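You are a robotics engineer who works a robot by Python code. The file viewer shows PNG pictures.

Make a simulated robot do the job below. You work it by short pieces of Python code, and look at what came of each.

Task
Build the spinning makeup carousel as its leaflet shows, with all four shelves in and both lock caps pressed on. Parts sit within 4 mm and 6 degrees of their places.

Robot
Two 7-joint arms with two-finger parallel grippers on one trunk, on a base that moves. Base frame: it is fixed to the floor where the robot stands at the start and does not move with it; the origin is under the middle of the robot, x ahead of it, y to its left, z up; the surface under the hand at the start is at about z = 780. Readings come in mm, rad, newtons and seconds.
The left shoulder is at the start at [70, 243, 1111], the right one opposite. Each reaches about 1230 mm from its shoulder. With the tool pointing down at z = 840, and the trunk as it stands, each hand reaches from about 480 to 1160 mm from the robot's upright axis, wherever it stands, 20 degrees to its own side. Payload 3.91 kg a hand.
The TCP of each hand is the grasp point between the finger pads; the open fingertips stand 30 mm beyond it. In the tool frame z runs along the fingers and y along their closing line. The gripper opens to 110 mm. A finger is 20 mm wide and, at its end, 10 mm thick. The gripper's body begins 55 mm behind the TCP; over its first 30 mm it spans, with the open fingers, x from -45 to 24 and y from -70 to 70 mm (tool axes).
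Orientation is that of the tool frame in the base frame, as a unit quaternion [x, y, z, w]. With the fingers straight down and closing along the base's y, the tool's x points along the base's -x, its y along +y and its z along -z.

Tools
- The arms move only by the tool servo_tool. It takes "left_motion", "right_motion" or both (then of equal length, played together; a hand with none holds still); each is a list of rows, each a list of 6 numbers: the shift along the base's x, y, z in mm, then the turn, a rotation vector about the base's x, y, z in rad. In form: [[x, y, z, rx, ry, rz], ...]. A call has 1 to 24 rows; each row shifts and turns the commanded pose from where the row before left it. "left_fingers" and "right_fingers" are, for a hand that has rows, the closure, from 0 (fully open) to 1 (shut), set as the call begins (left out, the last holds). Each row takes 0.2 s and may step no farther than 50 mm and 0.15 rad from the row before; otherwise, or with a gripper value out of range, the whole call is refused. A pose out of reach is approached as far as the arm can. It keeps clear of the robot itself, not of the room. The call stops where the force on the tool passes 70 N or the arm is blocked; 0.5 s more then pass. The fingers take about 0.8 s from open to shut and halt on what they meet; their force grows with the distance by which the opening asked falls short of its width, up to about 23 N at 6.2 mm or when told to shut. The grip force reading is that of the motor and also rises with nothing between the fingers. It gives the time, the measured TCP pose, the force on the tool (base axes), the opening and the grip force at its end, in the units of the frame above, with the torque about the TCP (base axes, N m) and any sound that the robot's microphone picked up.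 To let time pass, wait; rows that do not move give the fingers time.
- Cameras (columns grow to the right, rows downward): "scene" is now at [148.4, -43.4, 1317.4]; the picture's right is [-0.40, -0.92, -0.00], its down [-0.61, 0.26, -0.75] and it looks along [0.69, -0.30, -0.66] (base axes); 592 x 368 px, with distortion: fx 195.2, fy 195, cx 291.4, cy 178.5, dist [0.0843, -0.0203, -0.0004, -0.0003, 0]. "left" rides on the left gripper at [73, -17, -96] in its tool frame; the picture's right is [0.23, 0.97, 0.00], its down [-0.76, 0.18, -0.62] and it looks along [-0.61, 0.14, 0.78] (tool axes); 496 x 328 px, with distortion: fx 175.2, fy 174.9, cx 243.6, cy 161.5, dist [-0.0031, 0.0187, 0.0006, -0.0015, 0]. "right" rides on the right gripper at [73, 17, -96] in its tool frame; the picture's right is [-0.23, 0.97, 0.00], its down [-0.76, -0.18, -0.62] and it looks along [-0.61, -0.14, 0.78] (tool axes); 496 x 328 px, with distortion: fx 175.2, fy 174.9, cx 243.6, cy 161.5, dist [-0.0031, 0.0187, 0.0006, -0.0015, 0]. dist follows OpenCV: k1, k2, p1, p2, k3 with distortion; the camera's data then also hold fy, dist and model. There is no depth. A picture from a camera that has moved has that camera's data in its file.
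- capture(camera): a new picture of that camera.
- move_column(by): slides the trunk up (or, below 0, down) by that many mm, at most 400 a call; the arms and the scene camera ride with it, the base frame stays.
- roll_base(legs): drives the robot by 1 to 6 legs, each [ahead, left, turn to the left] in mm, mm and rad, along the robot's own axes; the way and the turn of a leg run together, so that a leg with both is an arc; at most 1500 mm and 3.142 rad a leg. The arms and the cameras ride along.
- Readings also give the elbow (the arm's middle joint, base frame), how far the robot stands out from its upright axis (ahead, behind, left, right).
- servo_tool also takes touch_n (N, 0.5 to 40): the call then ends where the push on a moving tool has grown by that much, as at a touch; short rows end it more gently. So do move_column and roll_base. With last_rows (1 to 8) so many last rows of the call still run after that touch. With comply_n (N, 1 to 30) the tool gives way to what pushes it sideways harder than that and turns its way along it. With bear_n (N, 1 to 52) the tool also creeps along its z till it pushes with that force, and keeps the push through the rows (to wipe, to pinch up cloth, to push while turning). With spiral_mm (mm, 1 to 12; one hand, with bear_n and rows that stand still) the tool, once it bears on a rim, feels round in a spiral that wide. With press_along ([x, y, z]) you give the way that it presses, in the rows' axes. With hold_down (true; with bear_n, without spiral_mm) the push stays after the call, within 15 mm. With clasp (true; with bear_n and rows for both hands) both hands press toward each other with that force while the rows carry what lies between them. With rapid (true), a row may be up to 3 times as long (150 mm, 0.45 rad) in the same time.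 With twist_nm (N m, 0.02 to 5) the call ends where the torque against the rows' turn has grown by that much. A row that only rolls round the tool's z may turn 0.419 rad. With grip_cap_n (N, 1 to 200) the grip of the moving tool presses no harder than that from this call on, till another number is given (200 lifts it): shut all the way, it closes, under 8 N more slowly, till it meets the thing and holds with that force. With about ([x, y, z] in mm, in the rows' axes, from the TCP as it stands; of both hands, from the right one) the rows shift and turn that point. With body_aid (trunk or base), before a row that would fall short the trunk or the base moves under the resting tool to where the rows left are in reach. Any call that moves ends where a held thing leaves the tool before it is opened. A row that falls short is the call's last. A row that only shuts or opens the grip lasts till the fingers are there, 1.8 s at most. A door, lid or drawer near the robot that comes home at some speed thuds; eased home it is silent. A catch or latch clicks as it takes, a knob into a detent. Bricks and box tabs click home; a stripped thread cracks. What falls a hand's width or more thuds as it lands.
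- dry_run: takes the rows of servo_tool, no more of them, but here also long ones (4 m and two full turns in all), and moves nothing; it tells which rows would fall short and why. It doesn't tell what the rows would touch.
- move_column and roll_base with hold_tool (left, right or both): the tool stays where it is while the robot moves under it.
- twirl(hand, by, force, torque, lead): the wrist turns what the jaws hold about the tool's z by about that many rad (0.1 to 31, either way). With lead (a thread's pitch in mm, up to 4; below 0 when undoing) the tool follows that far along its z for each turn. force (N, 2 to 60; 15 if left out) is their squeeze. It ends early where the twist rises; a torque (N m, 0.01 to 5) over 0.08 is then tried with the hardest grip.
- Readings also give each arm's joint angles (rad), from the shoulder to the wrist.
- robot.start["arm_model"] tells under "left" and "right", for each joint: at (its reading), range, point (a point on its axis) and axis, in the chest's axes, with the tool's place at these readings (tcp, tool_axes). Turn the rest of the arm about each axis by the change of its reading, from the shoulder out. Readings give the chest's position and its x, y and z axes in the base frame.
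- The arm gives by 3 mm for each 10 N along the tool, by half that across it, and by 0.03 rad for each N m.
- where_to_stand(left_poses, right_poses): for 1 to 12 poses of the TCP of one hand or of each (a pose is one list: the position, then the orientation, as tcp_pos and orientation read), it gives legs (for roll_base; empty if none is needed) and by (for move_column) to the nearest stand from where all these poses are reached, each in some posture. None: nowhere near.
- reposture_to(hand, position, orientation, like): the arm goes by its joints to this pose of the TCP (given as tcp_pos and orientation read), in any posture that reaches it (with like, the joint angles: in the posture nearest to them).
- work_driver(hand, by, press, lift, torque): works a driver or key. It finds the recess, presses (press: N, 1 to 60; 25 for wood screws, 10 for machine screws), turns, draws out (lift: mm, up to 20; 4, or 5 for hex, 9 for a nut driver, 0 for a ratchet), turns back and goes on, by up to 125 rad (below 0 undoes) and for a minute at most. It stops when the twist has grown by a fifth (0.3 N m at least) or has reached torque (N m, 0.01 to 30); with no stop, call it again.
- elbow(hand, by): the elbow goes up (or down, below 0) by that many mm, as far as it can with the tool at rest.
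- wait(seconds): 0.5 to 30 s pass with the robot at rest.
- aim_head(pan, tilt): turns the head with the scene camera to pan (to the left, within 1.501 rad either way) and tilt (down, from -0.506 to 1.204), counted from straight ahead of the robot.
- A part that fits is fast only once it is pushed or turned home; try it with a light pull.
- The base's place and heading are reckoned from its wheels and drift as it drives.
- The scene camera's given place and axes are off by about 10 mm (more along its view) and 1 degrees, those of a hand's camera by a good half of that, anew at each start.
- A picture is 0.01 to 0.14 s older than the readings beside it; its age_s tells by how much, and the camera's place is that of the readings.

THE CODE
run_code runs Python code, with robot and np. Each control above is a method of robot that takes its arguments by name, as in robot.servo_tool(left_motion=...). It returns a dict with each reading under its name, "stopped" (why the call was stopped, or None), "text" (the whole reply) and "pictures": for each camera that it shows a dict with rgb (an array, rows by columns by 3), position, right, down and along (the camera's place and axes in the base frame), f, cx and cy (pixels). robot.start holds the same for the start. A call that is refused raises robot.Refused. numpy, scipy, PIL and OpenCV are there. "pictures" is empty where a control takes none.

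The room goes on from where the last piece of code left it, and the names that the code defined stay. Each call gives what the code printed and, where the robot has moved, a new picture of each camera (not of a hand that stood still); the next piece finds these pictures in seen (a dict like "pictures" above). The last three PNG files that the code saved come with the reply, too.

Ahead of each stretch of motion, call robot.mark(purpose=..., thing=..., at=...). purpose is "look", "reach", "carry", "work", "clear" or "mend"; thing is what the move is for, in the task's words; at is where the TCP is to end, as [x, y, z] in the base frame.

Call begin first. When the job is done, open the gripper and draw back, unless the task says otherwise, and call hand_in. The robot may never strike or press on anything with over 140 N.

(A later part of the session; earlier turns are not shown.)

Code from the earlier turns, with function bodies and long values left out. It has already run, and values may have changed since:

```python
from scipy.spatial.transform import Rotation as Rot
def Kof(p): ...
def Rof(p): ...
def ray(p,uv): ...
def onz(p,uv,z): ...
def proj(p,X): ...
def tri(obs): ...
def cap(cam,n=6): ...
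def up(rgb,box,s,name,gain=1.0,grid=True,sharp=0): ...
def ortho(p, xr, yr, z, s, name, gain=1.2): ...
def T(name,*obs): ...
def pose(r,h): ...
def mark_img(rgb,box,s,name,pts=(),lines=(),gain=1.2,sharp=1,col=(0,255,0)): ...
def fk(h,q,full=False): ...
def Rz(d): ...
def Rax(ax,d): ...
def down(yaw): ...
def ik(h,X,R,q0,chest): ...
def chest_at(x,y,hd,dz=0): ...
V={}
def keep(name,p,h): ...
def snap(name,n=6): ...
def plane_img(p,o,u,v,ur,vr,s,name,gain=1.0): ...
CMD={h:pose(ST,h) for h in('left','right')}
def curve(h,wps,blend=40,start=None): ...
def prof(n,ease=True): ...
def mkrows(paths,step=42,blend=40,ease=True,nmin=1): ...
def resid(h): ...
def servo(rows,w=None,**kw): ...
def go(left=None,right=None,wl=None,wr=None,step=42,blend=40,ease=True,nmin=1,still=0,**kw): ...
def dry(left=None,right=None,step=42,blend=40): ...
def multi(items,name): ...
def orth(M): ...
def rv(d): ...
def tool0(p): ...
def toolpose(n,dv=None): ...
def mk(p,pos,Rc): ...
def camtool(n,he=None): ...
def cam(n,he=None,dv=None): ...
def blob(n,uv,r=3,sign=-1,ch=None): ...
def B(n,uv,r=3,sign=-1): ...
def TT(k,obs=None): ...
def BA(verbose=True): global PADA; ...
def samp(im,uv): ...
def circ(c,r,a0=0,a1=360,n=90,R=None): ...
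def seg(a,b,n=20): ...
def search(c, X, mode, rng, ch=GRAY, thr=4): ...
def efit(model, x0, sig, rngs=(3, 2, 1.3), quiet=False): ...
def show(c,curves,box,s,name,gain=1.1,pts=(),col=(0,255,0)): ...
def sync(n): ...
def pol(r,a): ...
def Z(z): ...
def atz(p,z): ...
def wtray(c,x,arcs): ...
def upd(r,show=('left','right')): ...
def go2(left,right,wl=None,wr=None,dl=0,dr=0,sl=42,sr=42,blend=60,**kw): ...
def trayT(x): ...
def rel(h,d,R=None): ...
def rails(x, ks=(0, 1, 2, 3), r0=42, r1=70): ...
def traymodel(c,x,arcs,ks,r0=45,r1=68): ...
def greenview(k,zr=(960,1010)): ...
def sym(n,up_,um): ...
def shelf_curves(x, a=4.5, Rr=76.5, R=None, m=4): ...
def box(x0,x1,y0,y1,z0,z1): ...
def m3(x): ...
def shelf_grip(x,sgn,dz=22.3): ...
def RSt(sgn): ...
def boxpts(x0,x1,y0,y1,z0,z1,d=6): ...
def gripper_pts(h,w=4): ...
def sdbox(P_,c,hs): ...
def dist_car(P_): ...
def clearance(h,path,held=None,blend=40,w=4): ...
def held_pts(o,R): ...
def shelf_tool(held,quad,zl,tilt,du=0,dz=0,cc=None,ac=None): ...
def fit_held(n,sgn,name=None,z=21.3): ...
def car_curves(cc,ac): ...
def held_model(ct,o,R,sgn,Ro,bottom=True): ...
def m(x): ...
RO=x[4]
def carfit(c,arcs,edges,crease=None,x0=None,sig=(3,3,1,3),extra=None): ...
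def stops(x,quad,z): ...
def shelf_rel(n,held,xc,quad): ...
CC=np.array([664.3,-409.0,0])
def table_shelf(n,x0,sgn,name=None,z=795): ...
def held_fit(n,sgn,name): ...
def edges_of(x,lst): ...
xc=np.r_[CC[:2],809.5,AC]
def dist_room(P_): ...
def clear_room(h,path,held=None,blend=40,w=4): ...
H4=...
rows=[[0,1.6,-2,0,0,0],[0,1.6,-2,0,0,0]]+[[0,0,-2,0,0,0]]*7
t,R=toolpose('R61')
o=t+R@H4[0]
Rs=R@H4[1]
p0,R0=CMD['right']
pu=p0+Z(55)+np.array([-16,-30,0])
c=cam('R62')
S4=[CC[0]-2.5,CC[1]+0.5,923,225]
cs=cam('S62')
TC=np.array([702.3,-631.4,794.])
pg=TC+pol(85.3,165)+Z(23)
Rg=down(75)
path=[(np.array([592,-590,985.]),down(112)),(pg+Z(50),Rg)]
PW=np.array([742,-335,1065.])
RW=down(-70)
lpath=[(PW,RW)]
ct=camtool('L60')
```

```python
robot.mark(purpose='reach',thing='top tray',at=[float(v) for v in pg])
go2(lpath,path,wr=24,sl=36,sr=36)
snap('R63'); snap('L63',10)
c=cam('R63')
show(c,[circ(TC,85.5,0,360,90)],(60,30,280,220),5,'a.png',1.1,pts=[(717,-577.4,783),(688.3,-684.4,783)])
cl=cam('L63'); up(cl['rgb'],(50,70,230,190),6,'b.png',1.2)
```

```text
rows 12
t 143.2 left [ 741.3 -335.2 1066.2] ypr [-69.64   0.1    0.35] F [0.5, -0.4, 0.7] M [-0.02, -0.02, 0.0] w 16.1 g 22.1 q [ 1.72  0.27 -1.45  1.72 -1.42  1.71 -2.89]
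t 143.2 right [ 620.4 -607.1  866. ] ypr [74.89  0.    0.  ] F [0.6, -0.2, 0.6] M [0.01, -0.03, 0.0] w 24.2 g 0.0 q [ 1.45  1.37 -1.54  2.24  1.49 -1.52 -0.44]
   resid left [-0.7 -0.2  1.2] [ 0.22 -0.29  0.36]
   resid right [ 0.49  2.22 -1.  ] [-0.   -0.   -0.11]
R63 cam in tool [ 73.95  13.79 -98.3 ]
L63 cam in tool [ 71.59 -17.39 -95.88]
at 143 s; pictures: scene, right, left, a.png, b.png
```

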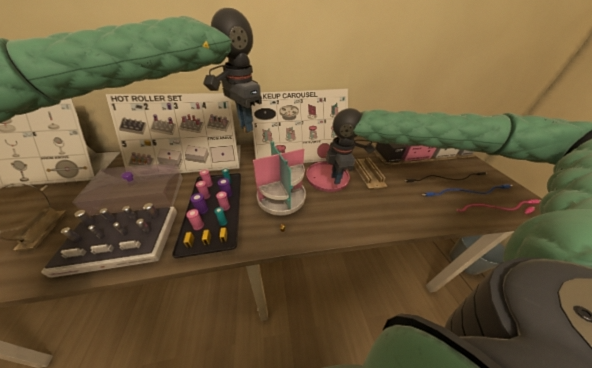

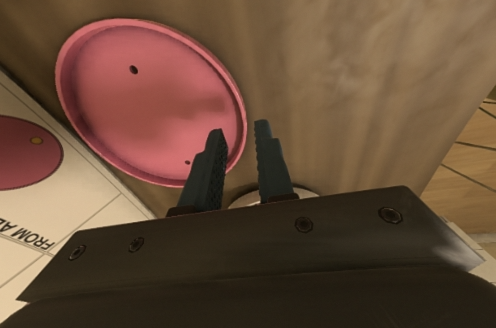

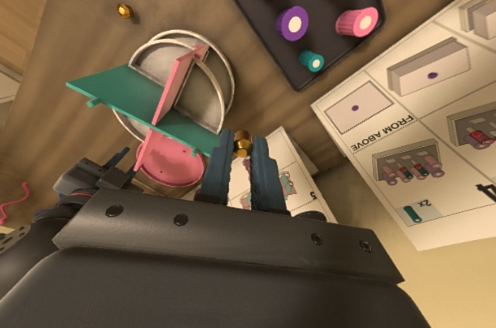

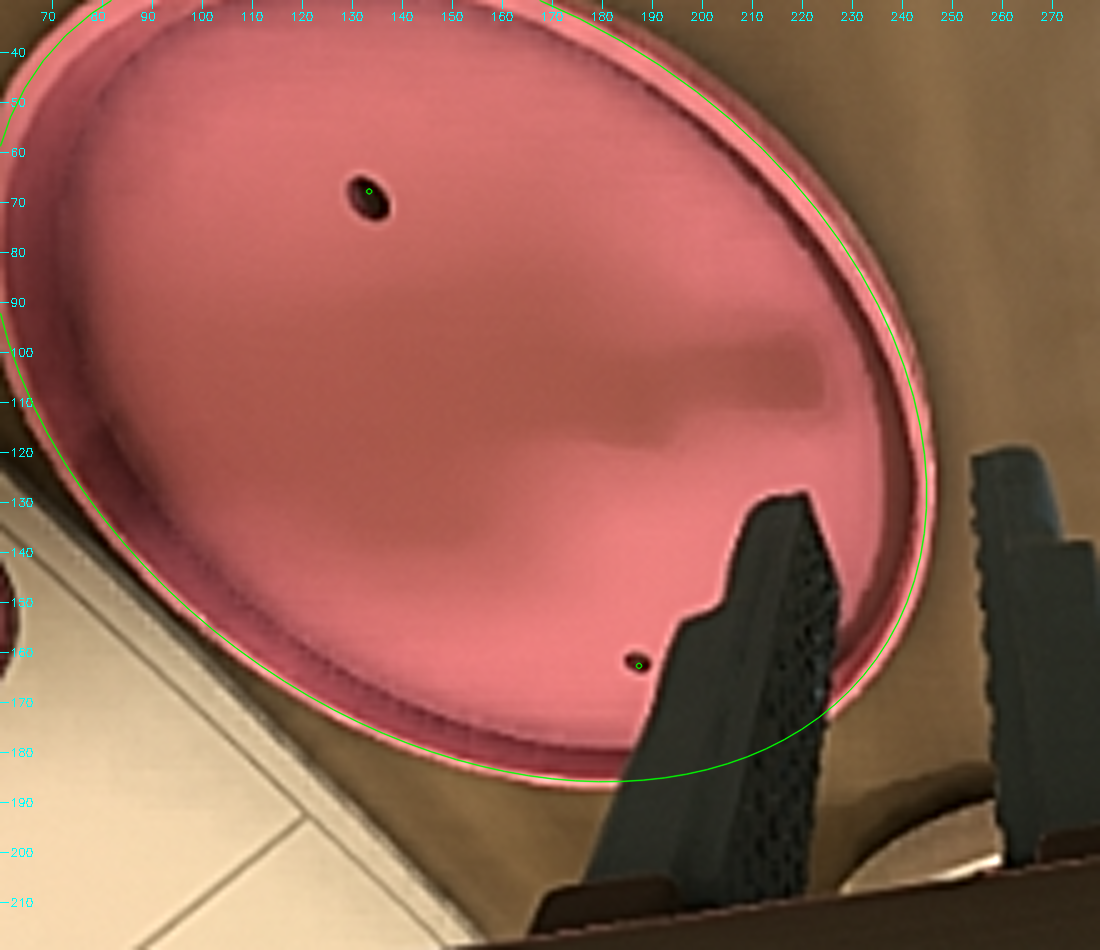

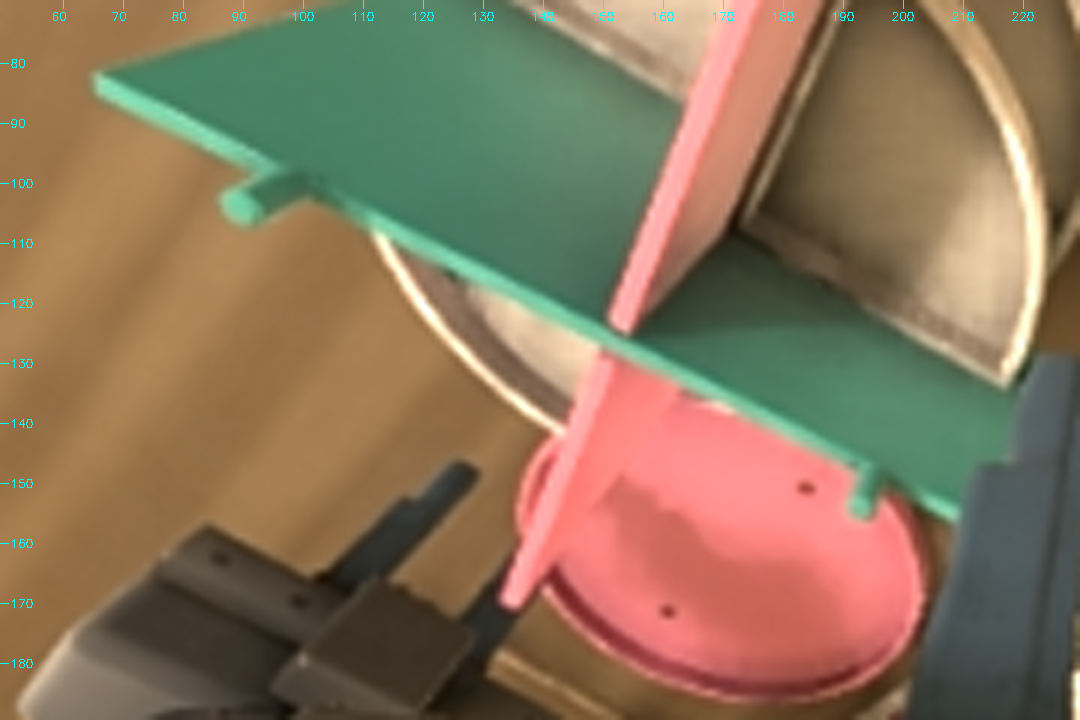

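```python
c=cam('R63')
def mt(x):
    o=np.array([x[0],x[1],783.]); 
    return [(c,circ(o+pol(x[3],x[2]),x[4],0,345,24),'e'),(c,circ(o-pol(x[3],x[2]),x[4],0,345,24),'e'),(c,circ(atz(o,x[5]),x[6],-190,70,100),'r')]
xt=efit(mt,[702.6,-631,75,54.5,3.5,796,85.5],[3,3,3,3,1,3,3],rngs=(3,2,1.5,1.2))
show(c,[k[1] for k in mt(xt)]+[circ(atz(xt,783),xt[6]-1.3,0,360,90),circ(atz(xt,780),xt[6]+1.3,160,250,30)],(50,10,270,200),5,'a.png',1.2)
up(c['rgb'],(120,55,148,83),24,'b.png',1.5)
```

```text
fit [ 703.1  -631.37   75.45   54.05    3.32  793.97   86.  ] sd [0.1  0.07 0.11 0.1  0.06 0.16 0.09] n 143 of 148 mad 0.21
at 143 s; pictures: a.png, b.png
```

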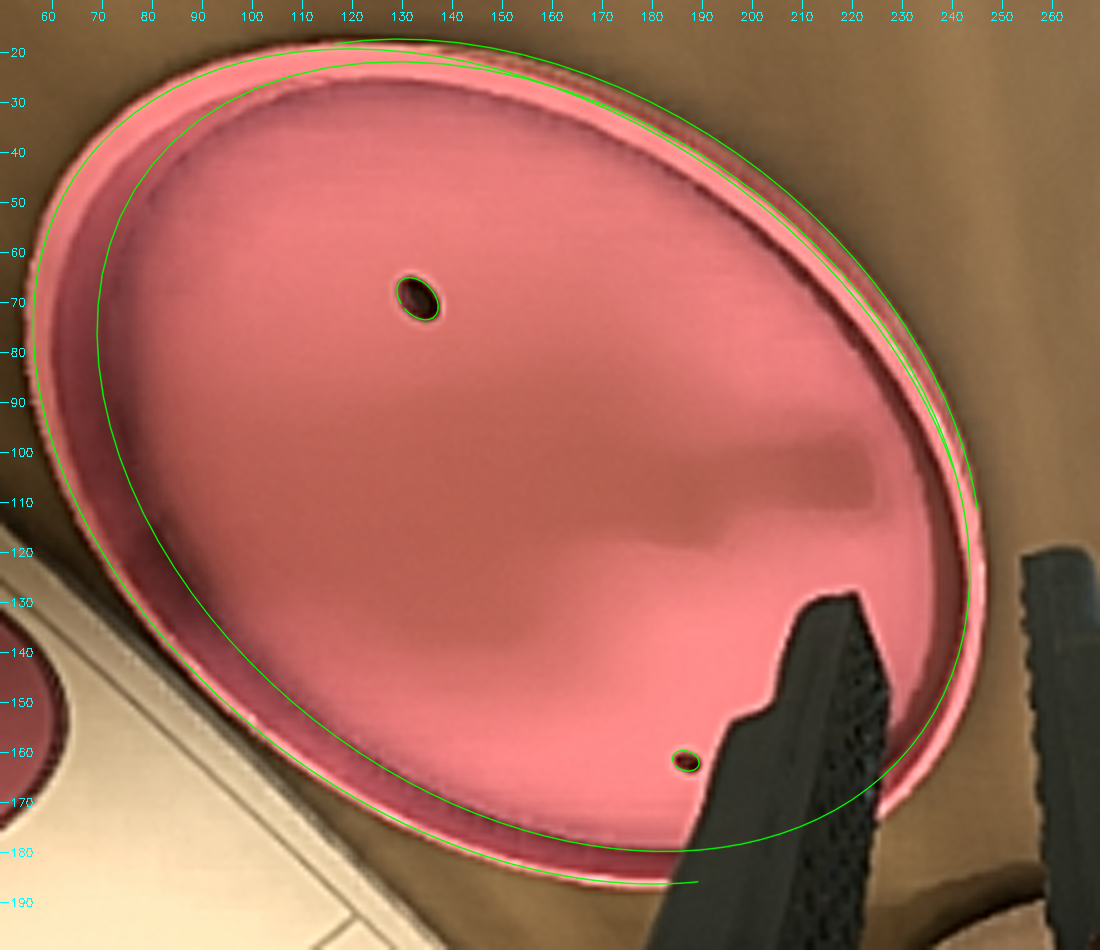

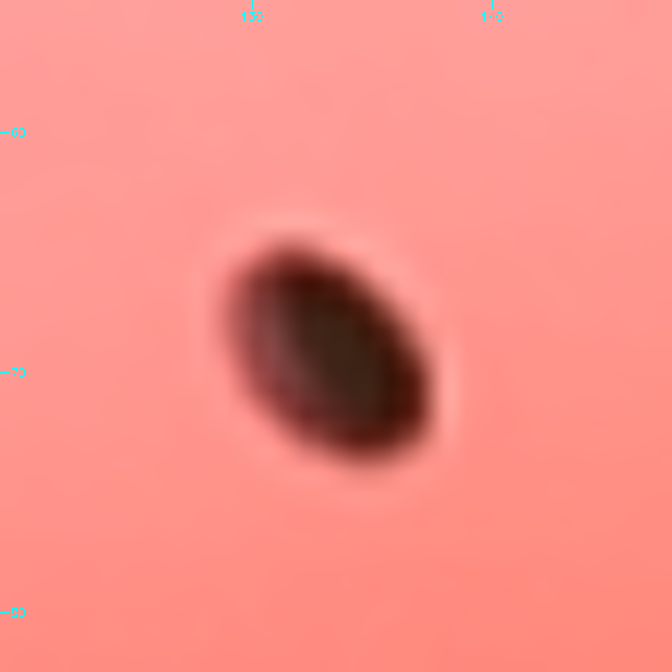

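```python
pg=atz(xt,816.4)+pol(85.0,xt[2]+90); Rg=down(xt[2])
d=pg-toolpose('R63')[0]; print(pg,d,toolpose('R63')[0])
p1=CMD['right'][0]+d
r=go(right=[(p1+Z(18),Rg),(p1,Rg)],wr=16,step=18,blend=12)
snap('R64'); print(toolpose('R64')[0])
up(cam('R64')['rgb'],(190,90,290,170),9,'a.png',1.3)
```

```text
[ 620.83 -610.02  816.4 ] [ -1.03  -2.06 -50.78] [ 621.86 -607.96  867.18]
t 144.4 right [ 619.6 -610.4  814.6] ypr [75.3  -0.05  0.25] F [0.0, -0.4, -0.1] M [-0.01, -0.01, -0.01] w 16.0 g 0.1 q [ 1.4   1.37 -1.6   2.22  1.42 -1.44 -0.45]
   resid right [ 0.72  0.98 -1.62] [ 0.11  0.23 -0.15]
R64 cam in tool [ 72.87  16.43 -94.89]
[ 619.93 -610.4   814.07]
at 144 s; pictures: scene, right, a.png
```

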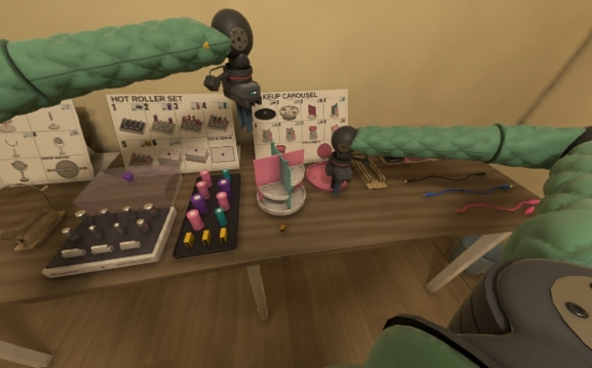

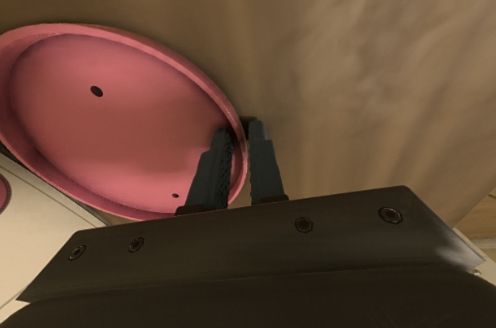

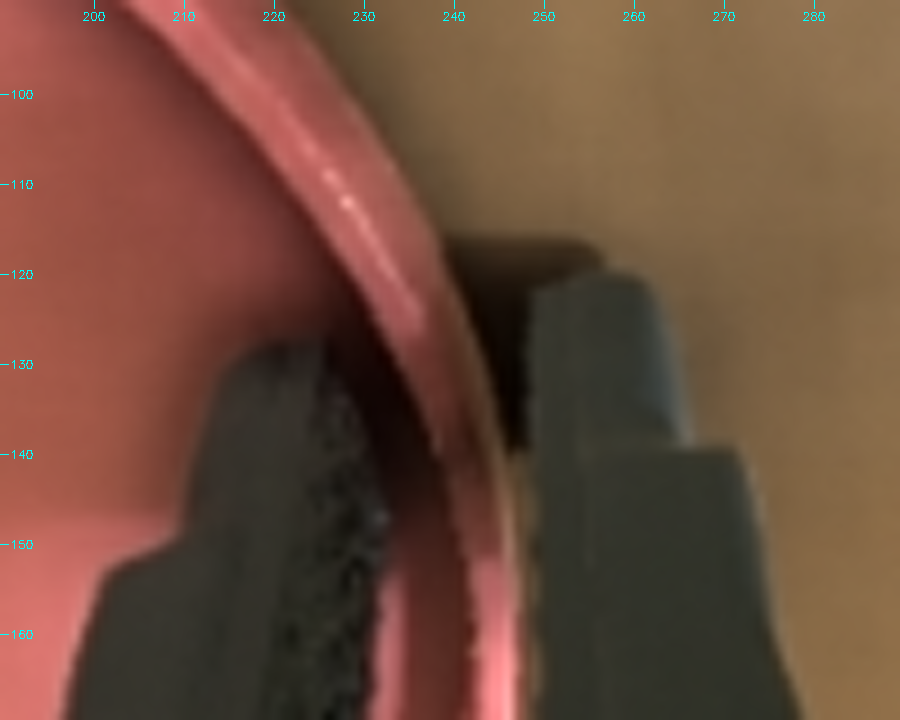

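```python
servo({'right':[[0]*6]*2},{'right':0})
snap('R65',10); ct=camtool('R65'); print(toolpose('R65')[0])
RT0=np.diag([1.,-1,-1])   # tray axes in the tool frame: x along the holes, z up
def traypose(x): return np.array(x[:3]),rv(x[3:6])@RT0
HD,HR,RR,RH=54.05,3.35,86.6,11.5
def mh(x,c=None):
    c=ct if c is None else c
    o,R=traypose(x); hd,rr,rh=(x[6],x[7],x[8]) if len(x)>6 else (HD,RR,RH)
    return [(c,circ(o+R[:,0]*hd,HR,0,345,24,R),'e'),(c,circ(o-R[:,0]*hd,HR,0,345,24,R),'e'),(c,circ(o+R[:,2]*rh,rr,20,195,70,R),'e'),(c,circ(o+R[:,2]*rh,rr-2.6,-78,195,100,R),'e')]
z0=toolpose('R65')[0][2]-782
xh=efit(mh,[0,-85,z0,0,0,0,HD,RR,RH],[2,2,.5,1,1,2,1,2,2],rngs=(4,3,2,1.3))
show(ct,[k[1] for k in mh(xh)],(0,10,270,230),5,'a.png',1.3)
```

```text
{'left_mean force': [-0.18, 0.16, 0.21], 'right_mean force': [0.18, 0.12, 0.12]}
t 145.4 right [ 619.6 -610.8  814.6] ypr [75.46 -0.14  0.18] F [-0.4, -1.0, 0.1] M [-0.01, -0.04, 0.04] w 4.1 g 22.6 q [ 1.4   1.37 -1.6   2.22  1.42 -1.44 -0.45]
   resid right [ 0.72  0.58 -1.62] [0.18 0.14 0.01]
R65 cam in tool [ 72.75  16.39 -94.93]
[ 619.95 -610.76  814.07]
fit [ -0.53 -85.14  32.04   0.74   0.92   1.43  54.48  86.27  12.13] sd [0.26 0.39 0.45 0.09 0.12 0.13 0.23 0.33 0.12] n 141 of 218 mad 0.22
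at 145 s; pictures: scene, right, a.png
```

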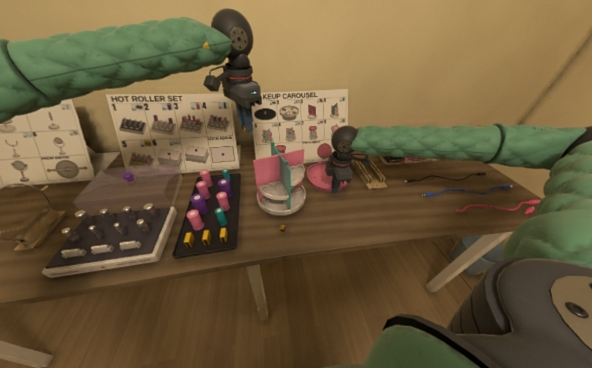

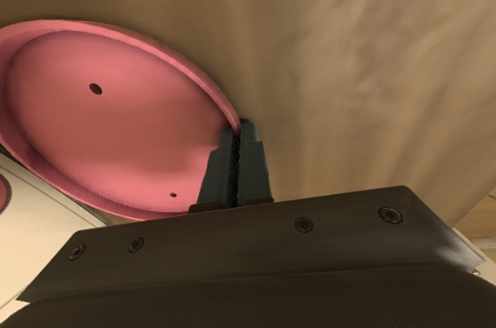

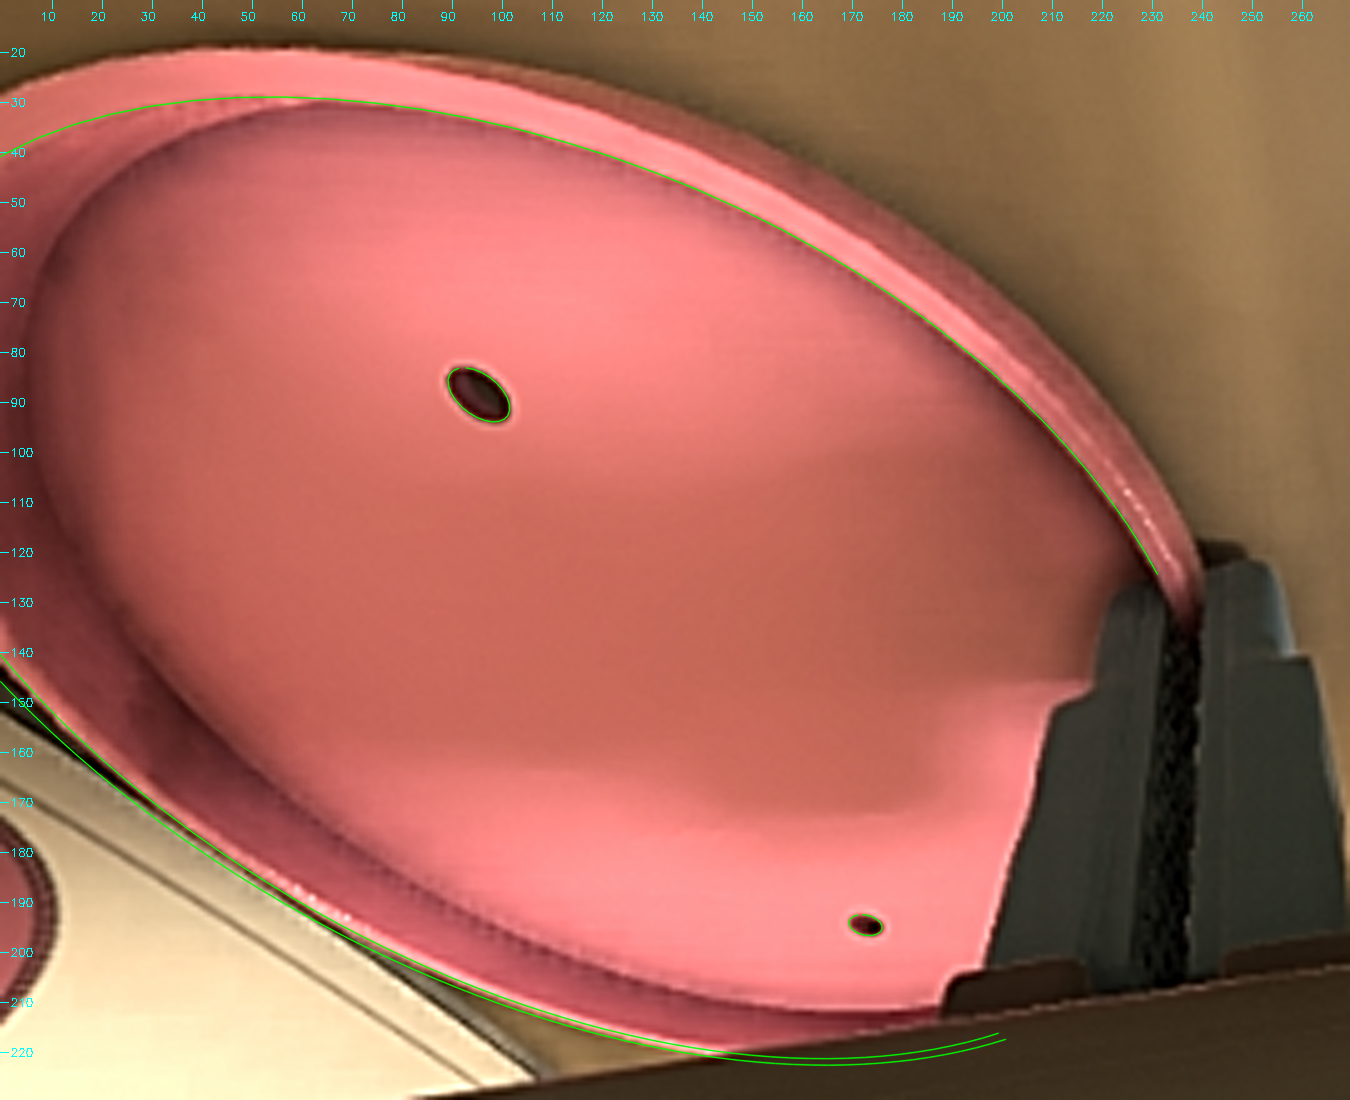

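```python
c3,c4=cam('R63'),cam('R64')
def tcurves(o,R,hd,hr,ro,ri,rh,full=False):
    return [circ(o+R[:,0]*hd,hr,0,345,24,R),circ(o-R[:,0]*hd,hr,0,345,24,R),circ(o+R[:,2]*rh,ro,5,165,60,R),circ(o+R[:,2]*rh,ri,-72,-12,30,R),circ(o-R[:,2]*2.5,ro,-72,-20,24,R)]
def m2(x):
    R=Rz(x[2]+180); o=np.array([x[0],x[1],x[3]])
    return [(c3,X,'e') for X in tcurves(o,R,*x[4:9])[:4]]+[(c4,X,'e') for X in tcurves(o+x[9:12],R,*x[4:9])[:4]]
x2=efit(m2,[703.1,-631.4,75.4,782,54.2,3.35,87.5,83,12,0,0,0],[2,2,2,1.0,2,1,2,2,2,1.5,1.5,1],rngs=(3.5,2.5,1.5,1.2))
show(c4,tcurves(np.array([x2[0],x2[1],x2[3]])+x2[9:12],Rz(x2[2]+180),*x2[4:9]),(0,10,270,230),4,'a.png',1.3)
show(c3,tcurves(np.array([x2[0],x2[1],x2[3]]),Rz(x2[2]+180),*x2[4:9]),(50,10,270,200),5,'b.png',1.3)
```

```text
fit [ 703.63 -630.72   75.69  782.02   54.61    3.38   87.55   83.98   11.41   -0.51    0.94   -1.45] sd [0.6  0.19 0.06 0.89 0.29 0.04 0.46 0.44 0.12 0.1  0.06 0.28] n 246 of 276 mad 0.11
at 145 s; pictures: a.png, b.png
```

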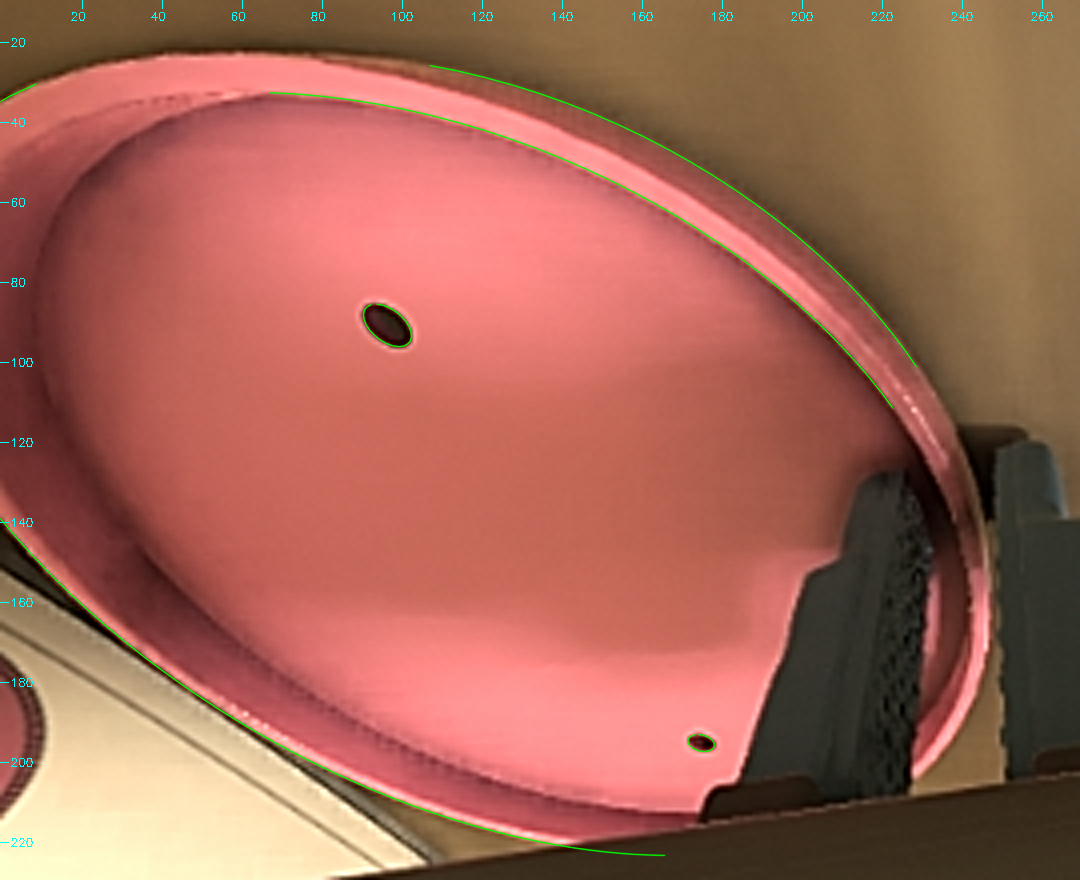

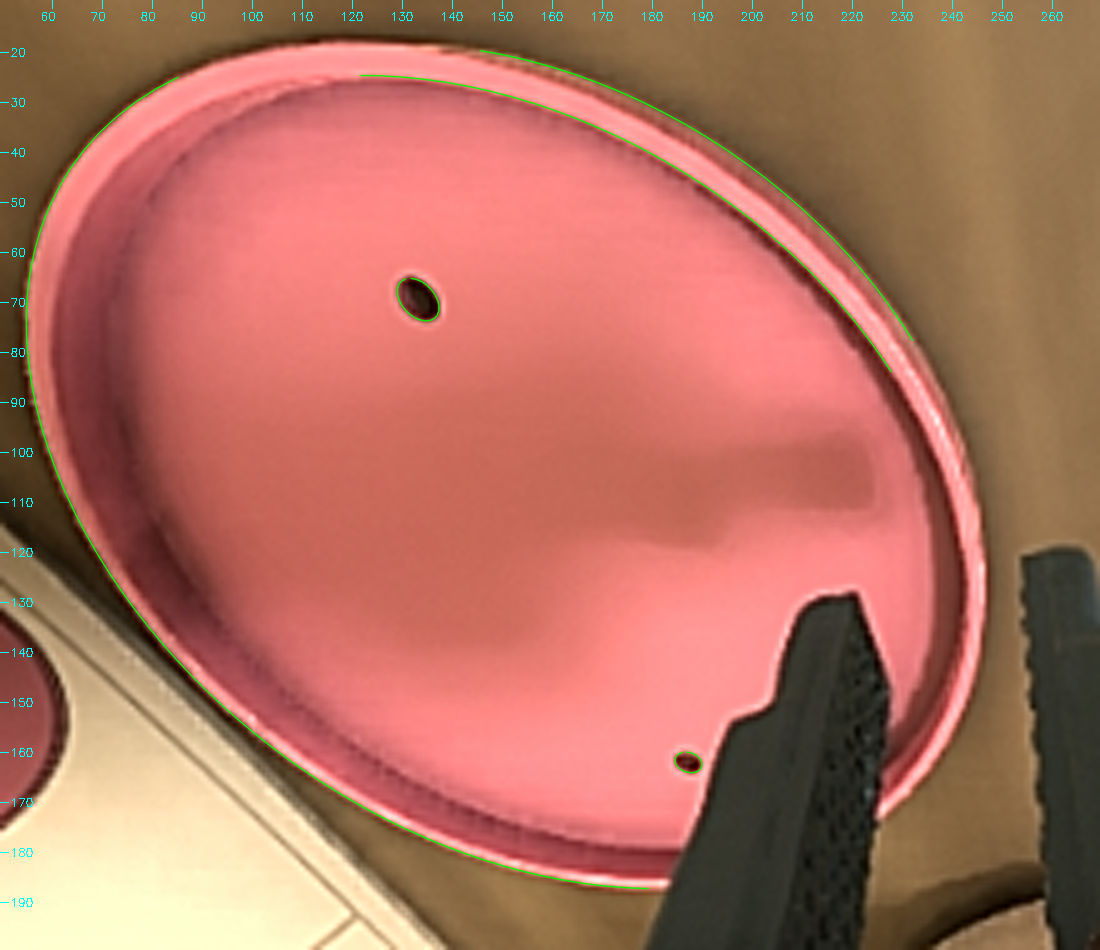

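```python
TP=list(x2[4:9])
def tc2(o,R):
    hd,hr,ro,ri,rh=TP
    return [circ(o+R[:,0]*hd,hr,0,345,24,R),circ(o-R[:,0]*hd,hr,0,345,24,R),circ(o+R[:,2]*rh,ro,60,145,45,R),circ(o+R[:,2]*rh,ro,-6,10,10,R),circ(o+R[:,2]*rh,ri,-72,-14,30,R)]
def tray_fit(n,x0,name=None):
    ct=camtool(n)
    x=efit(lambda x:[(ct,X,'e') for X in tc2(*traypose(x))],x0,[2,2,2,3,3,3],rngs=(3.5,2.5,1.5,1.2))
    if name: show(ct,tc2(*traypose(x)),(0,10,270,230),4,name,1.2)
    return x
xh=tray_fit('R65',[-0.5,-85.5,32,0.7,0,1,],'a.png')
oh,Rh_=traypose(xh)
hp=np.vstack([circ(oh+Rh_[:,2]*dz,r_,0,355,72,Rh_) for dz,r_ in[(-2.5,87.5),(11.4,87.5),(-2.5,70),(-2.5,55),(-2.5,30)]])
def tray_tool(cen,yaw): R=down(yaw); return np.array(cen)-R@oh,R
p0,R0=CMD['right']; c0=p0+R0@oh; print(c0)
c1=np.array([690,-605,1008.]); c2=np.array([CC[0],CC[1]+2,1014.])
path=[(p0+Z(30),None)]+[tray_tool(c0+Z(30)+(c1-c0-Z(30))*s,75.5+70*s) for s in(.25,.5,.75,1)]+[tray_tool(atz(c1+(c2-c1)*s,1016),145.5+34.5*min(1,s*1.3)) for s in(.38,.77)]+[tray_tool(c2,180)]
for p,R in path: print(p.round())
clearance('right',path,hp,blend=40); clear_room('right',path,hp,40); dry(right=path,blend=40)
```

```text
fit [ -0.98 -86.13  33.32   0.32   0.28   0.82] sd [0.03 0.11 0.12 0.06 0.07 0.08] n 125 of 133 mad 0.1
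[ 702.49 -632.07  782.91]
[ 619. -611.  846.]
[ 613. -631.  895.]
[ 616. -650.  944.]
[ 626. -666.  993.]
[ 642. -677. 1041.]
[ 655. -612. 1049.]
[ 671. -539. 1049.]
[ 665. -493. 1047.]
{'body': (104.9, 0.0), 'bulge': (82.0, 0.02), 'cam': (169.8, 1.0), 'fing': (39.8, 1.0), 'wrist': (82.0, 0.0), 'held': (22.2, 1.0)}
{'leaflet': (17.1, 'held', 0.0), 'wall': (225.3, 'held', 0.0), 'pack': (207.6, 'held', 0.02)}
every row is in reach
at 145 s; pictures: scene, a.png
```

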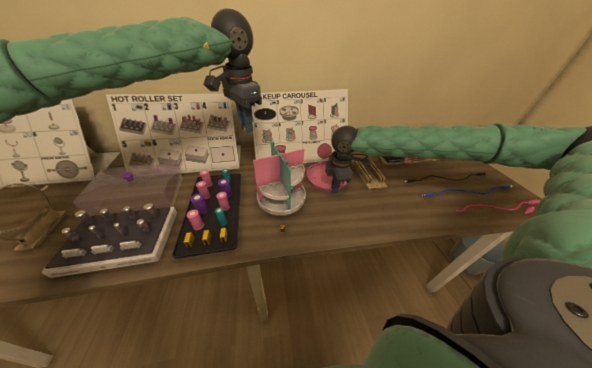

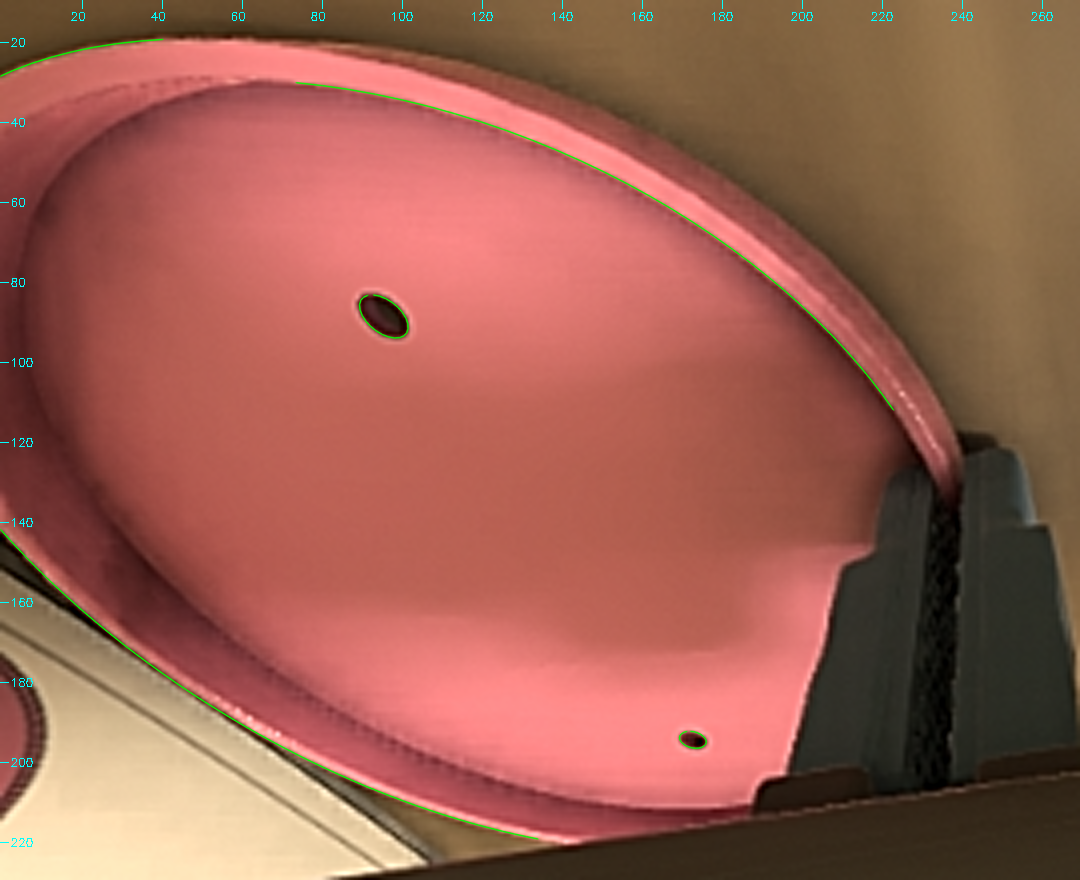

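```python
c1=np.array([678,-606,1006.]); cv=np.array([CC[0],CC[1]-122,1012.])
path=[(p0+Z(30),None)]+[tray_tool(c0+Z(30)+(c1-c0-Z(30))*s,75.5+84*s) for s in(.25,.5,.75,1)]+[tray_tool(cv,180)]
clearance('right',path,hp,blend=40)
robot.mark(purpose='carry',thing='top tray',at=[float(v) for v in tray_tool(atz(c2,978.5),180)[0]])
go(right=path,blend=40,step=30)
snap('R66',10); snap('L66',10)
xh=tray_fit('R66',xh,'a.png')
```

```text
{'body': (104.9, 0.0), 'bulge': (82.0, 0.03), 'cam': (185.5, 0.03), 'fing': (117.0, 0.03), 'wrist': (82.0, 0.0), 'held': (30.3, 0.71)}
t 150.4 right [ 665.1 -616.4 1043.6] ypr [179.89   0.23  -0.11] F [0.9, -0.8, -1.8] M [-0.13, -0.01, 0.0] w 4.1 g 22.6 q [ 1.66  1.3  -1.4   2.11  1.72 -1.78 -2.31]
   resid right [-0.18  0.73 -1.72] [ 0.11 -0.23 -0.11]
R66 cam in tool [ 74.12  17.36 -96.14]
L66 cam in tool [ 71.75 -17.5  -95.74]
fit [ -0.52 -85.7   34.37  -0.82   0.42   1.35] sd [0.03 0.12 0.13 0.06 0.09 0.09] n 112 of 133 mad 0.13
at 150 s; pictures: scene, right, a.png
```

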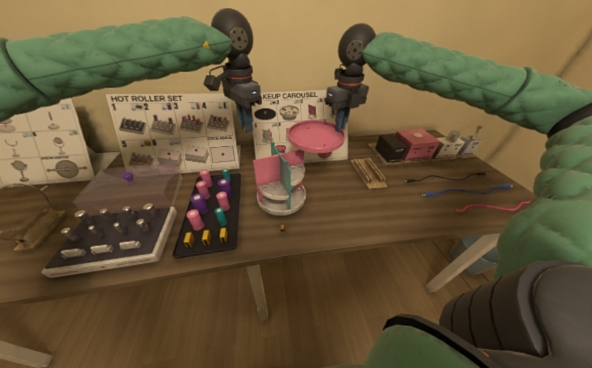

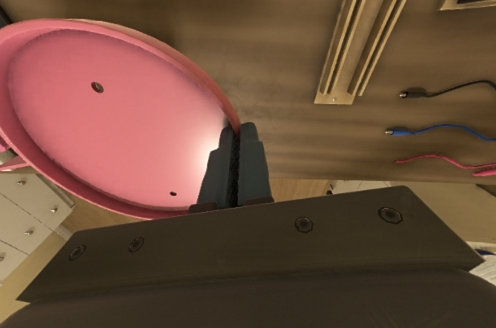

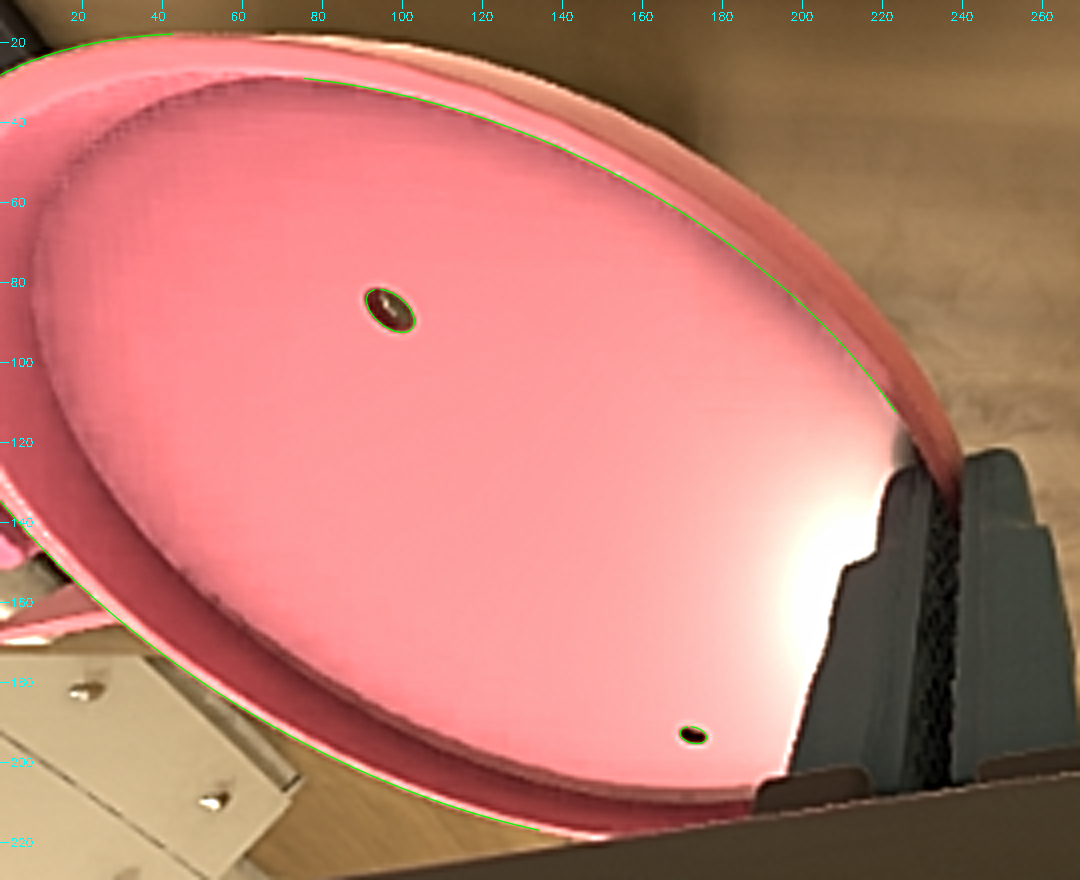

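```python
cl=cam('L66'); up(cl['rgb'],(50,70,230,210),6,'a.png',1.1)
up(cl['rgb'],(78,90,110,116),24,'b.png',1.2); up(cl['rgb'],(180,140,208,166),24,'c.png',1.2)
```

```text
at 150 s; pictures: a.png, b.png, c.png
```

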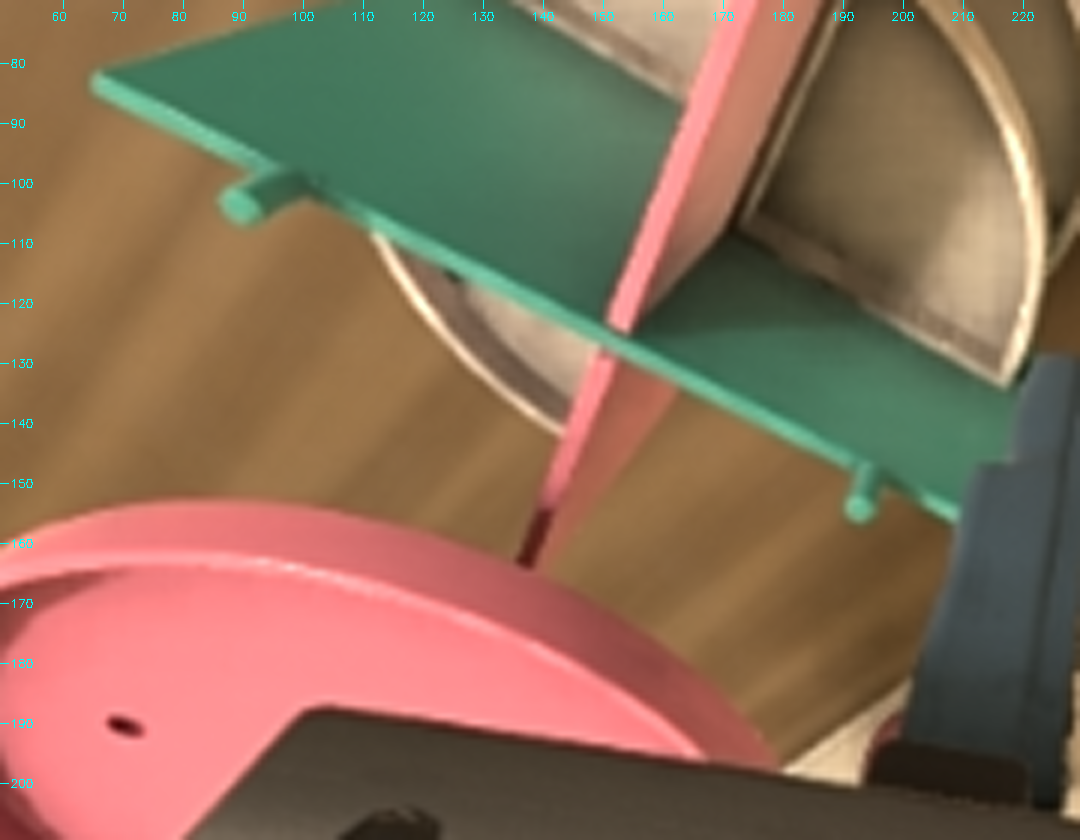

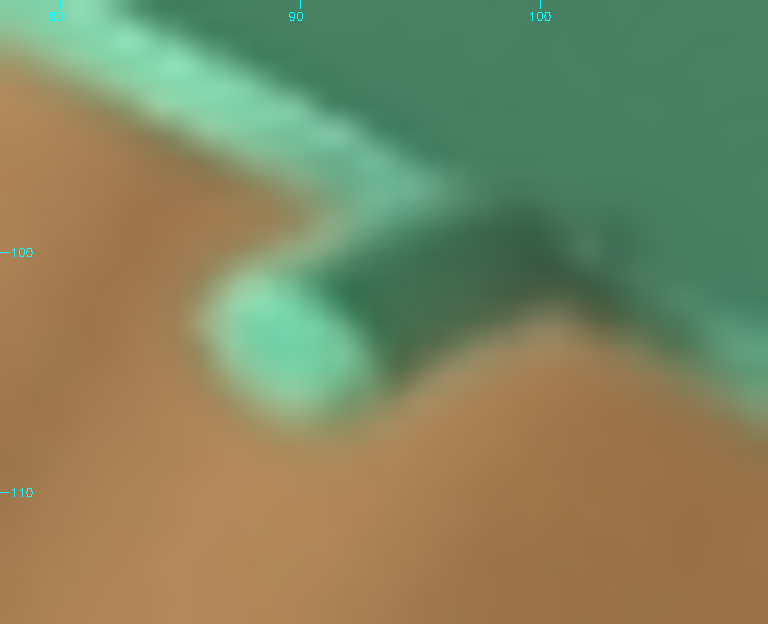

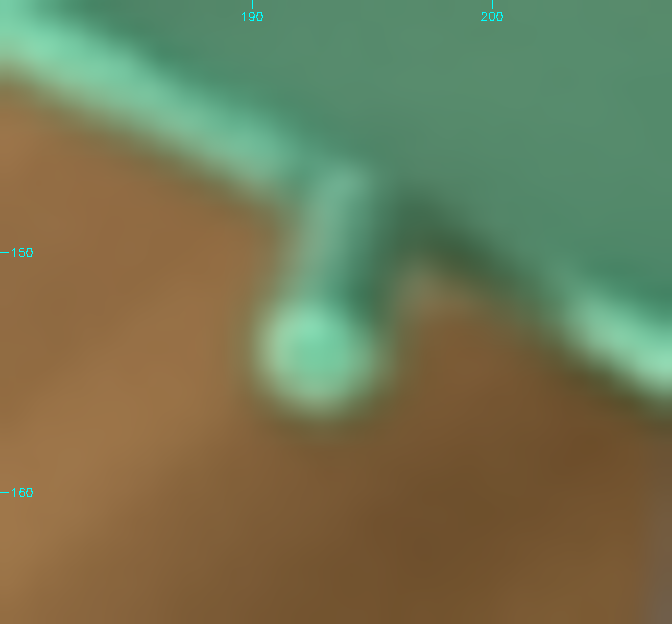

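```python
pn=blob('L66',(89.6,103.9),5,1,(0,1,0)); pf=blob('L66',(192.8,154.3),3.6,1,(0,1,0)); print(pn,pf)
PN,PF=np.array([89.65,103.9]),np.array([192.85,154.3])
for z in (986,988,990,992):
    a,b=onz(cl,PN,z)[0],onz(cl,PF,z)[0]; print(z,a,b,np.linalg.norm(a-b).round(2),np.degrees(np.arctan2(*(b-a)[[1,0]])).round(2),(a+b)/2)
t,R=toolpose('R66'); oh,Rh_=traypose(xh); ow=t+R@oh; Rw=R@Rh_; print('tray by right',ow,Rot.from_matrix(Rw).as_rotvec(degrees=True))
def ml(x):
    o=ow+x[:3]; R_=rv(x[3:])@Rw; hd,hr,ro,ri,rh=TP
    return [(cl,circ(o-R_[:,0]*hd,hr,0,345,24,R_),'e'),(cl,circ(o-R_[:,2]*2.5,ro,50,140,50,R_),'e'),(cl,circ(o+R_[:,2]*rh,ri,95,150,30,R_),'e')]
xl=efit(ml,np.zeros(6),[4,4,4,.3,.3,.3],rngs=(4,3,2,1.3))
show(cl,[k[1] for k in ml(xl)],(20,130,200,220),6,'a.png',1.1)
```

```text
[ 89.2  103.61] [192.53 153.85]
986 [ 606.02 -409.79  986.  ] [ 717.2  -410.78  986.  ] 111.19 -0.51 [ 661.61 -410.29  986.  ]
988 [ 607.08 -408.19  988.  ] [ 717.   -409.18  988.  ] 109.93 -0.51 [ 662.04 -408.68  988.  ]
990 [ 608.14 -406.6   990.  ] [ 716.8  -407.57  990.  ] 108.66 -0.51 [ 662.47 -407.08  990.  ]
992 [ 609.2 -405.   992. ] [ 716.59 -405.96  992.  ] 107.4 -0.51 [ 662.89 -405.48  992.  ]
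tray by right [ 665.38 -530.7  1009.63] [-0.62 -0.62 -1.45]
fit [-0.63 -3.08 -2.14 -0.59  0.89  0.13] sd [0.52 1.14 1.   0.25 0.27 0.33] n 100 of 104 mad 0.2
at 150 s; pictures: a.png
```

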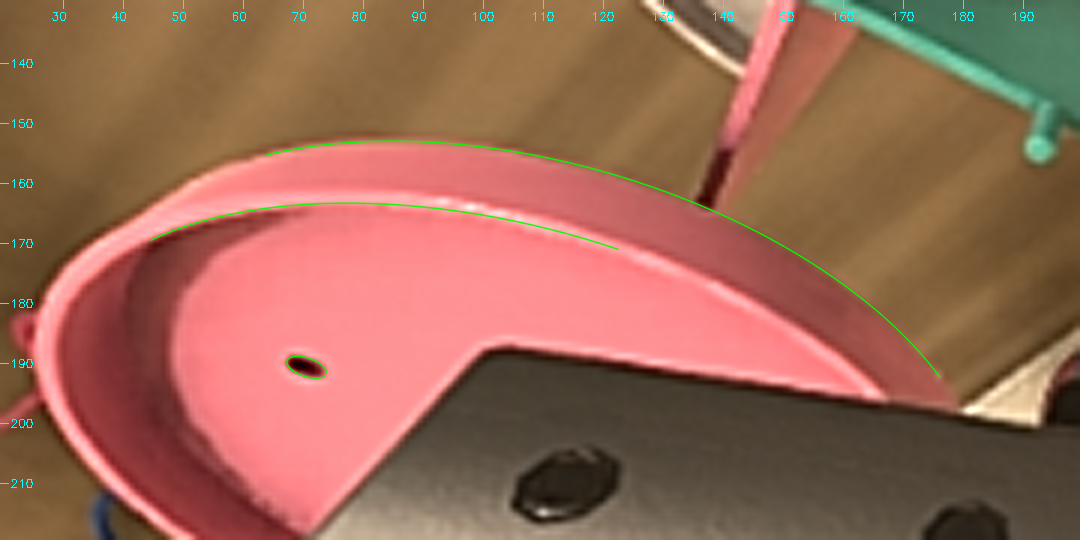

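```python
PC=np.array([662.3,-407.8,989.1]); PA=-0.51
def tray_move(d,w):
    p,R=CMD['right']; o=p+R@oh; R2=rv(w)@R; return o+np.array(d)-R2@oh,R2
d=PC+Z(7.8)-(ow+xl[:3]); print(d)
pe,Re=tray_move(d,[0.9,0.3,0.85])
go(right=[(pe+np.array([0,-25,8]),Re),(pe,Re)],step=26,blend=15)
snap('R67',10); snap('L67',10)
xh=tray_fit('R67',xh); oh,Rh_=traypose(xh)
t,R=toolpose('R67'); ow=t+R@oh; Rw=R@Rh_; print('tray by right',ow,Rot.from_matrix(Rw).as_rotvec(degrees=True))
cl=dict(cam('L66')); cl['rgb']=V['L67']['rgb']
up(cl['rgb'],(20,40,240,200),5,'a.png',1.1)
```

```text
[ -2.45 125.98 -10.58]
t 152.3 right [ 664.8 -493.3 1033. ] ypr [-179.19   -0.45   -0.92] F [-1.5, -1.5, -1.8] M [-0.1, -0.02, 0.02] w 4.1 g 23.0 q [ 1.65  1.11 -1.4   2.17  1.74 -1.74 -2.08]
   resid right [ 0.52 -1.63 -0.38] [ 0.02  0.16 -0.05]
R67 cam in tool [ 72.8   16.9  -95.76]
L67 cam in tool [ 71.65 -17.53 -95.74]
fit [ -0.49 -85.6   34.69  -2.09   0.04   0.78] sd [0.03 0.15 0.14 0.07 0.09 0.1 ] n 128 of 133 mad 0.23
tray by right [ 662.72 -407.17  999.52] [-1.22  0.42  0.04]
at 152 s; pictures: scene, right, a.png
```

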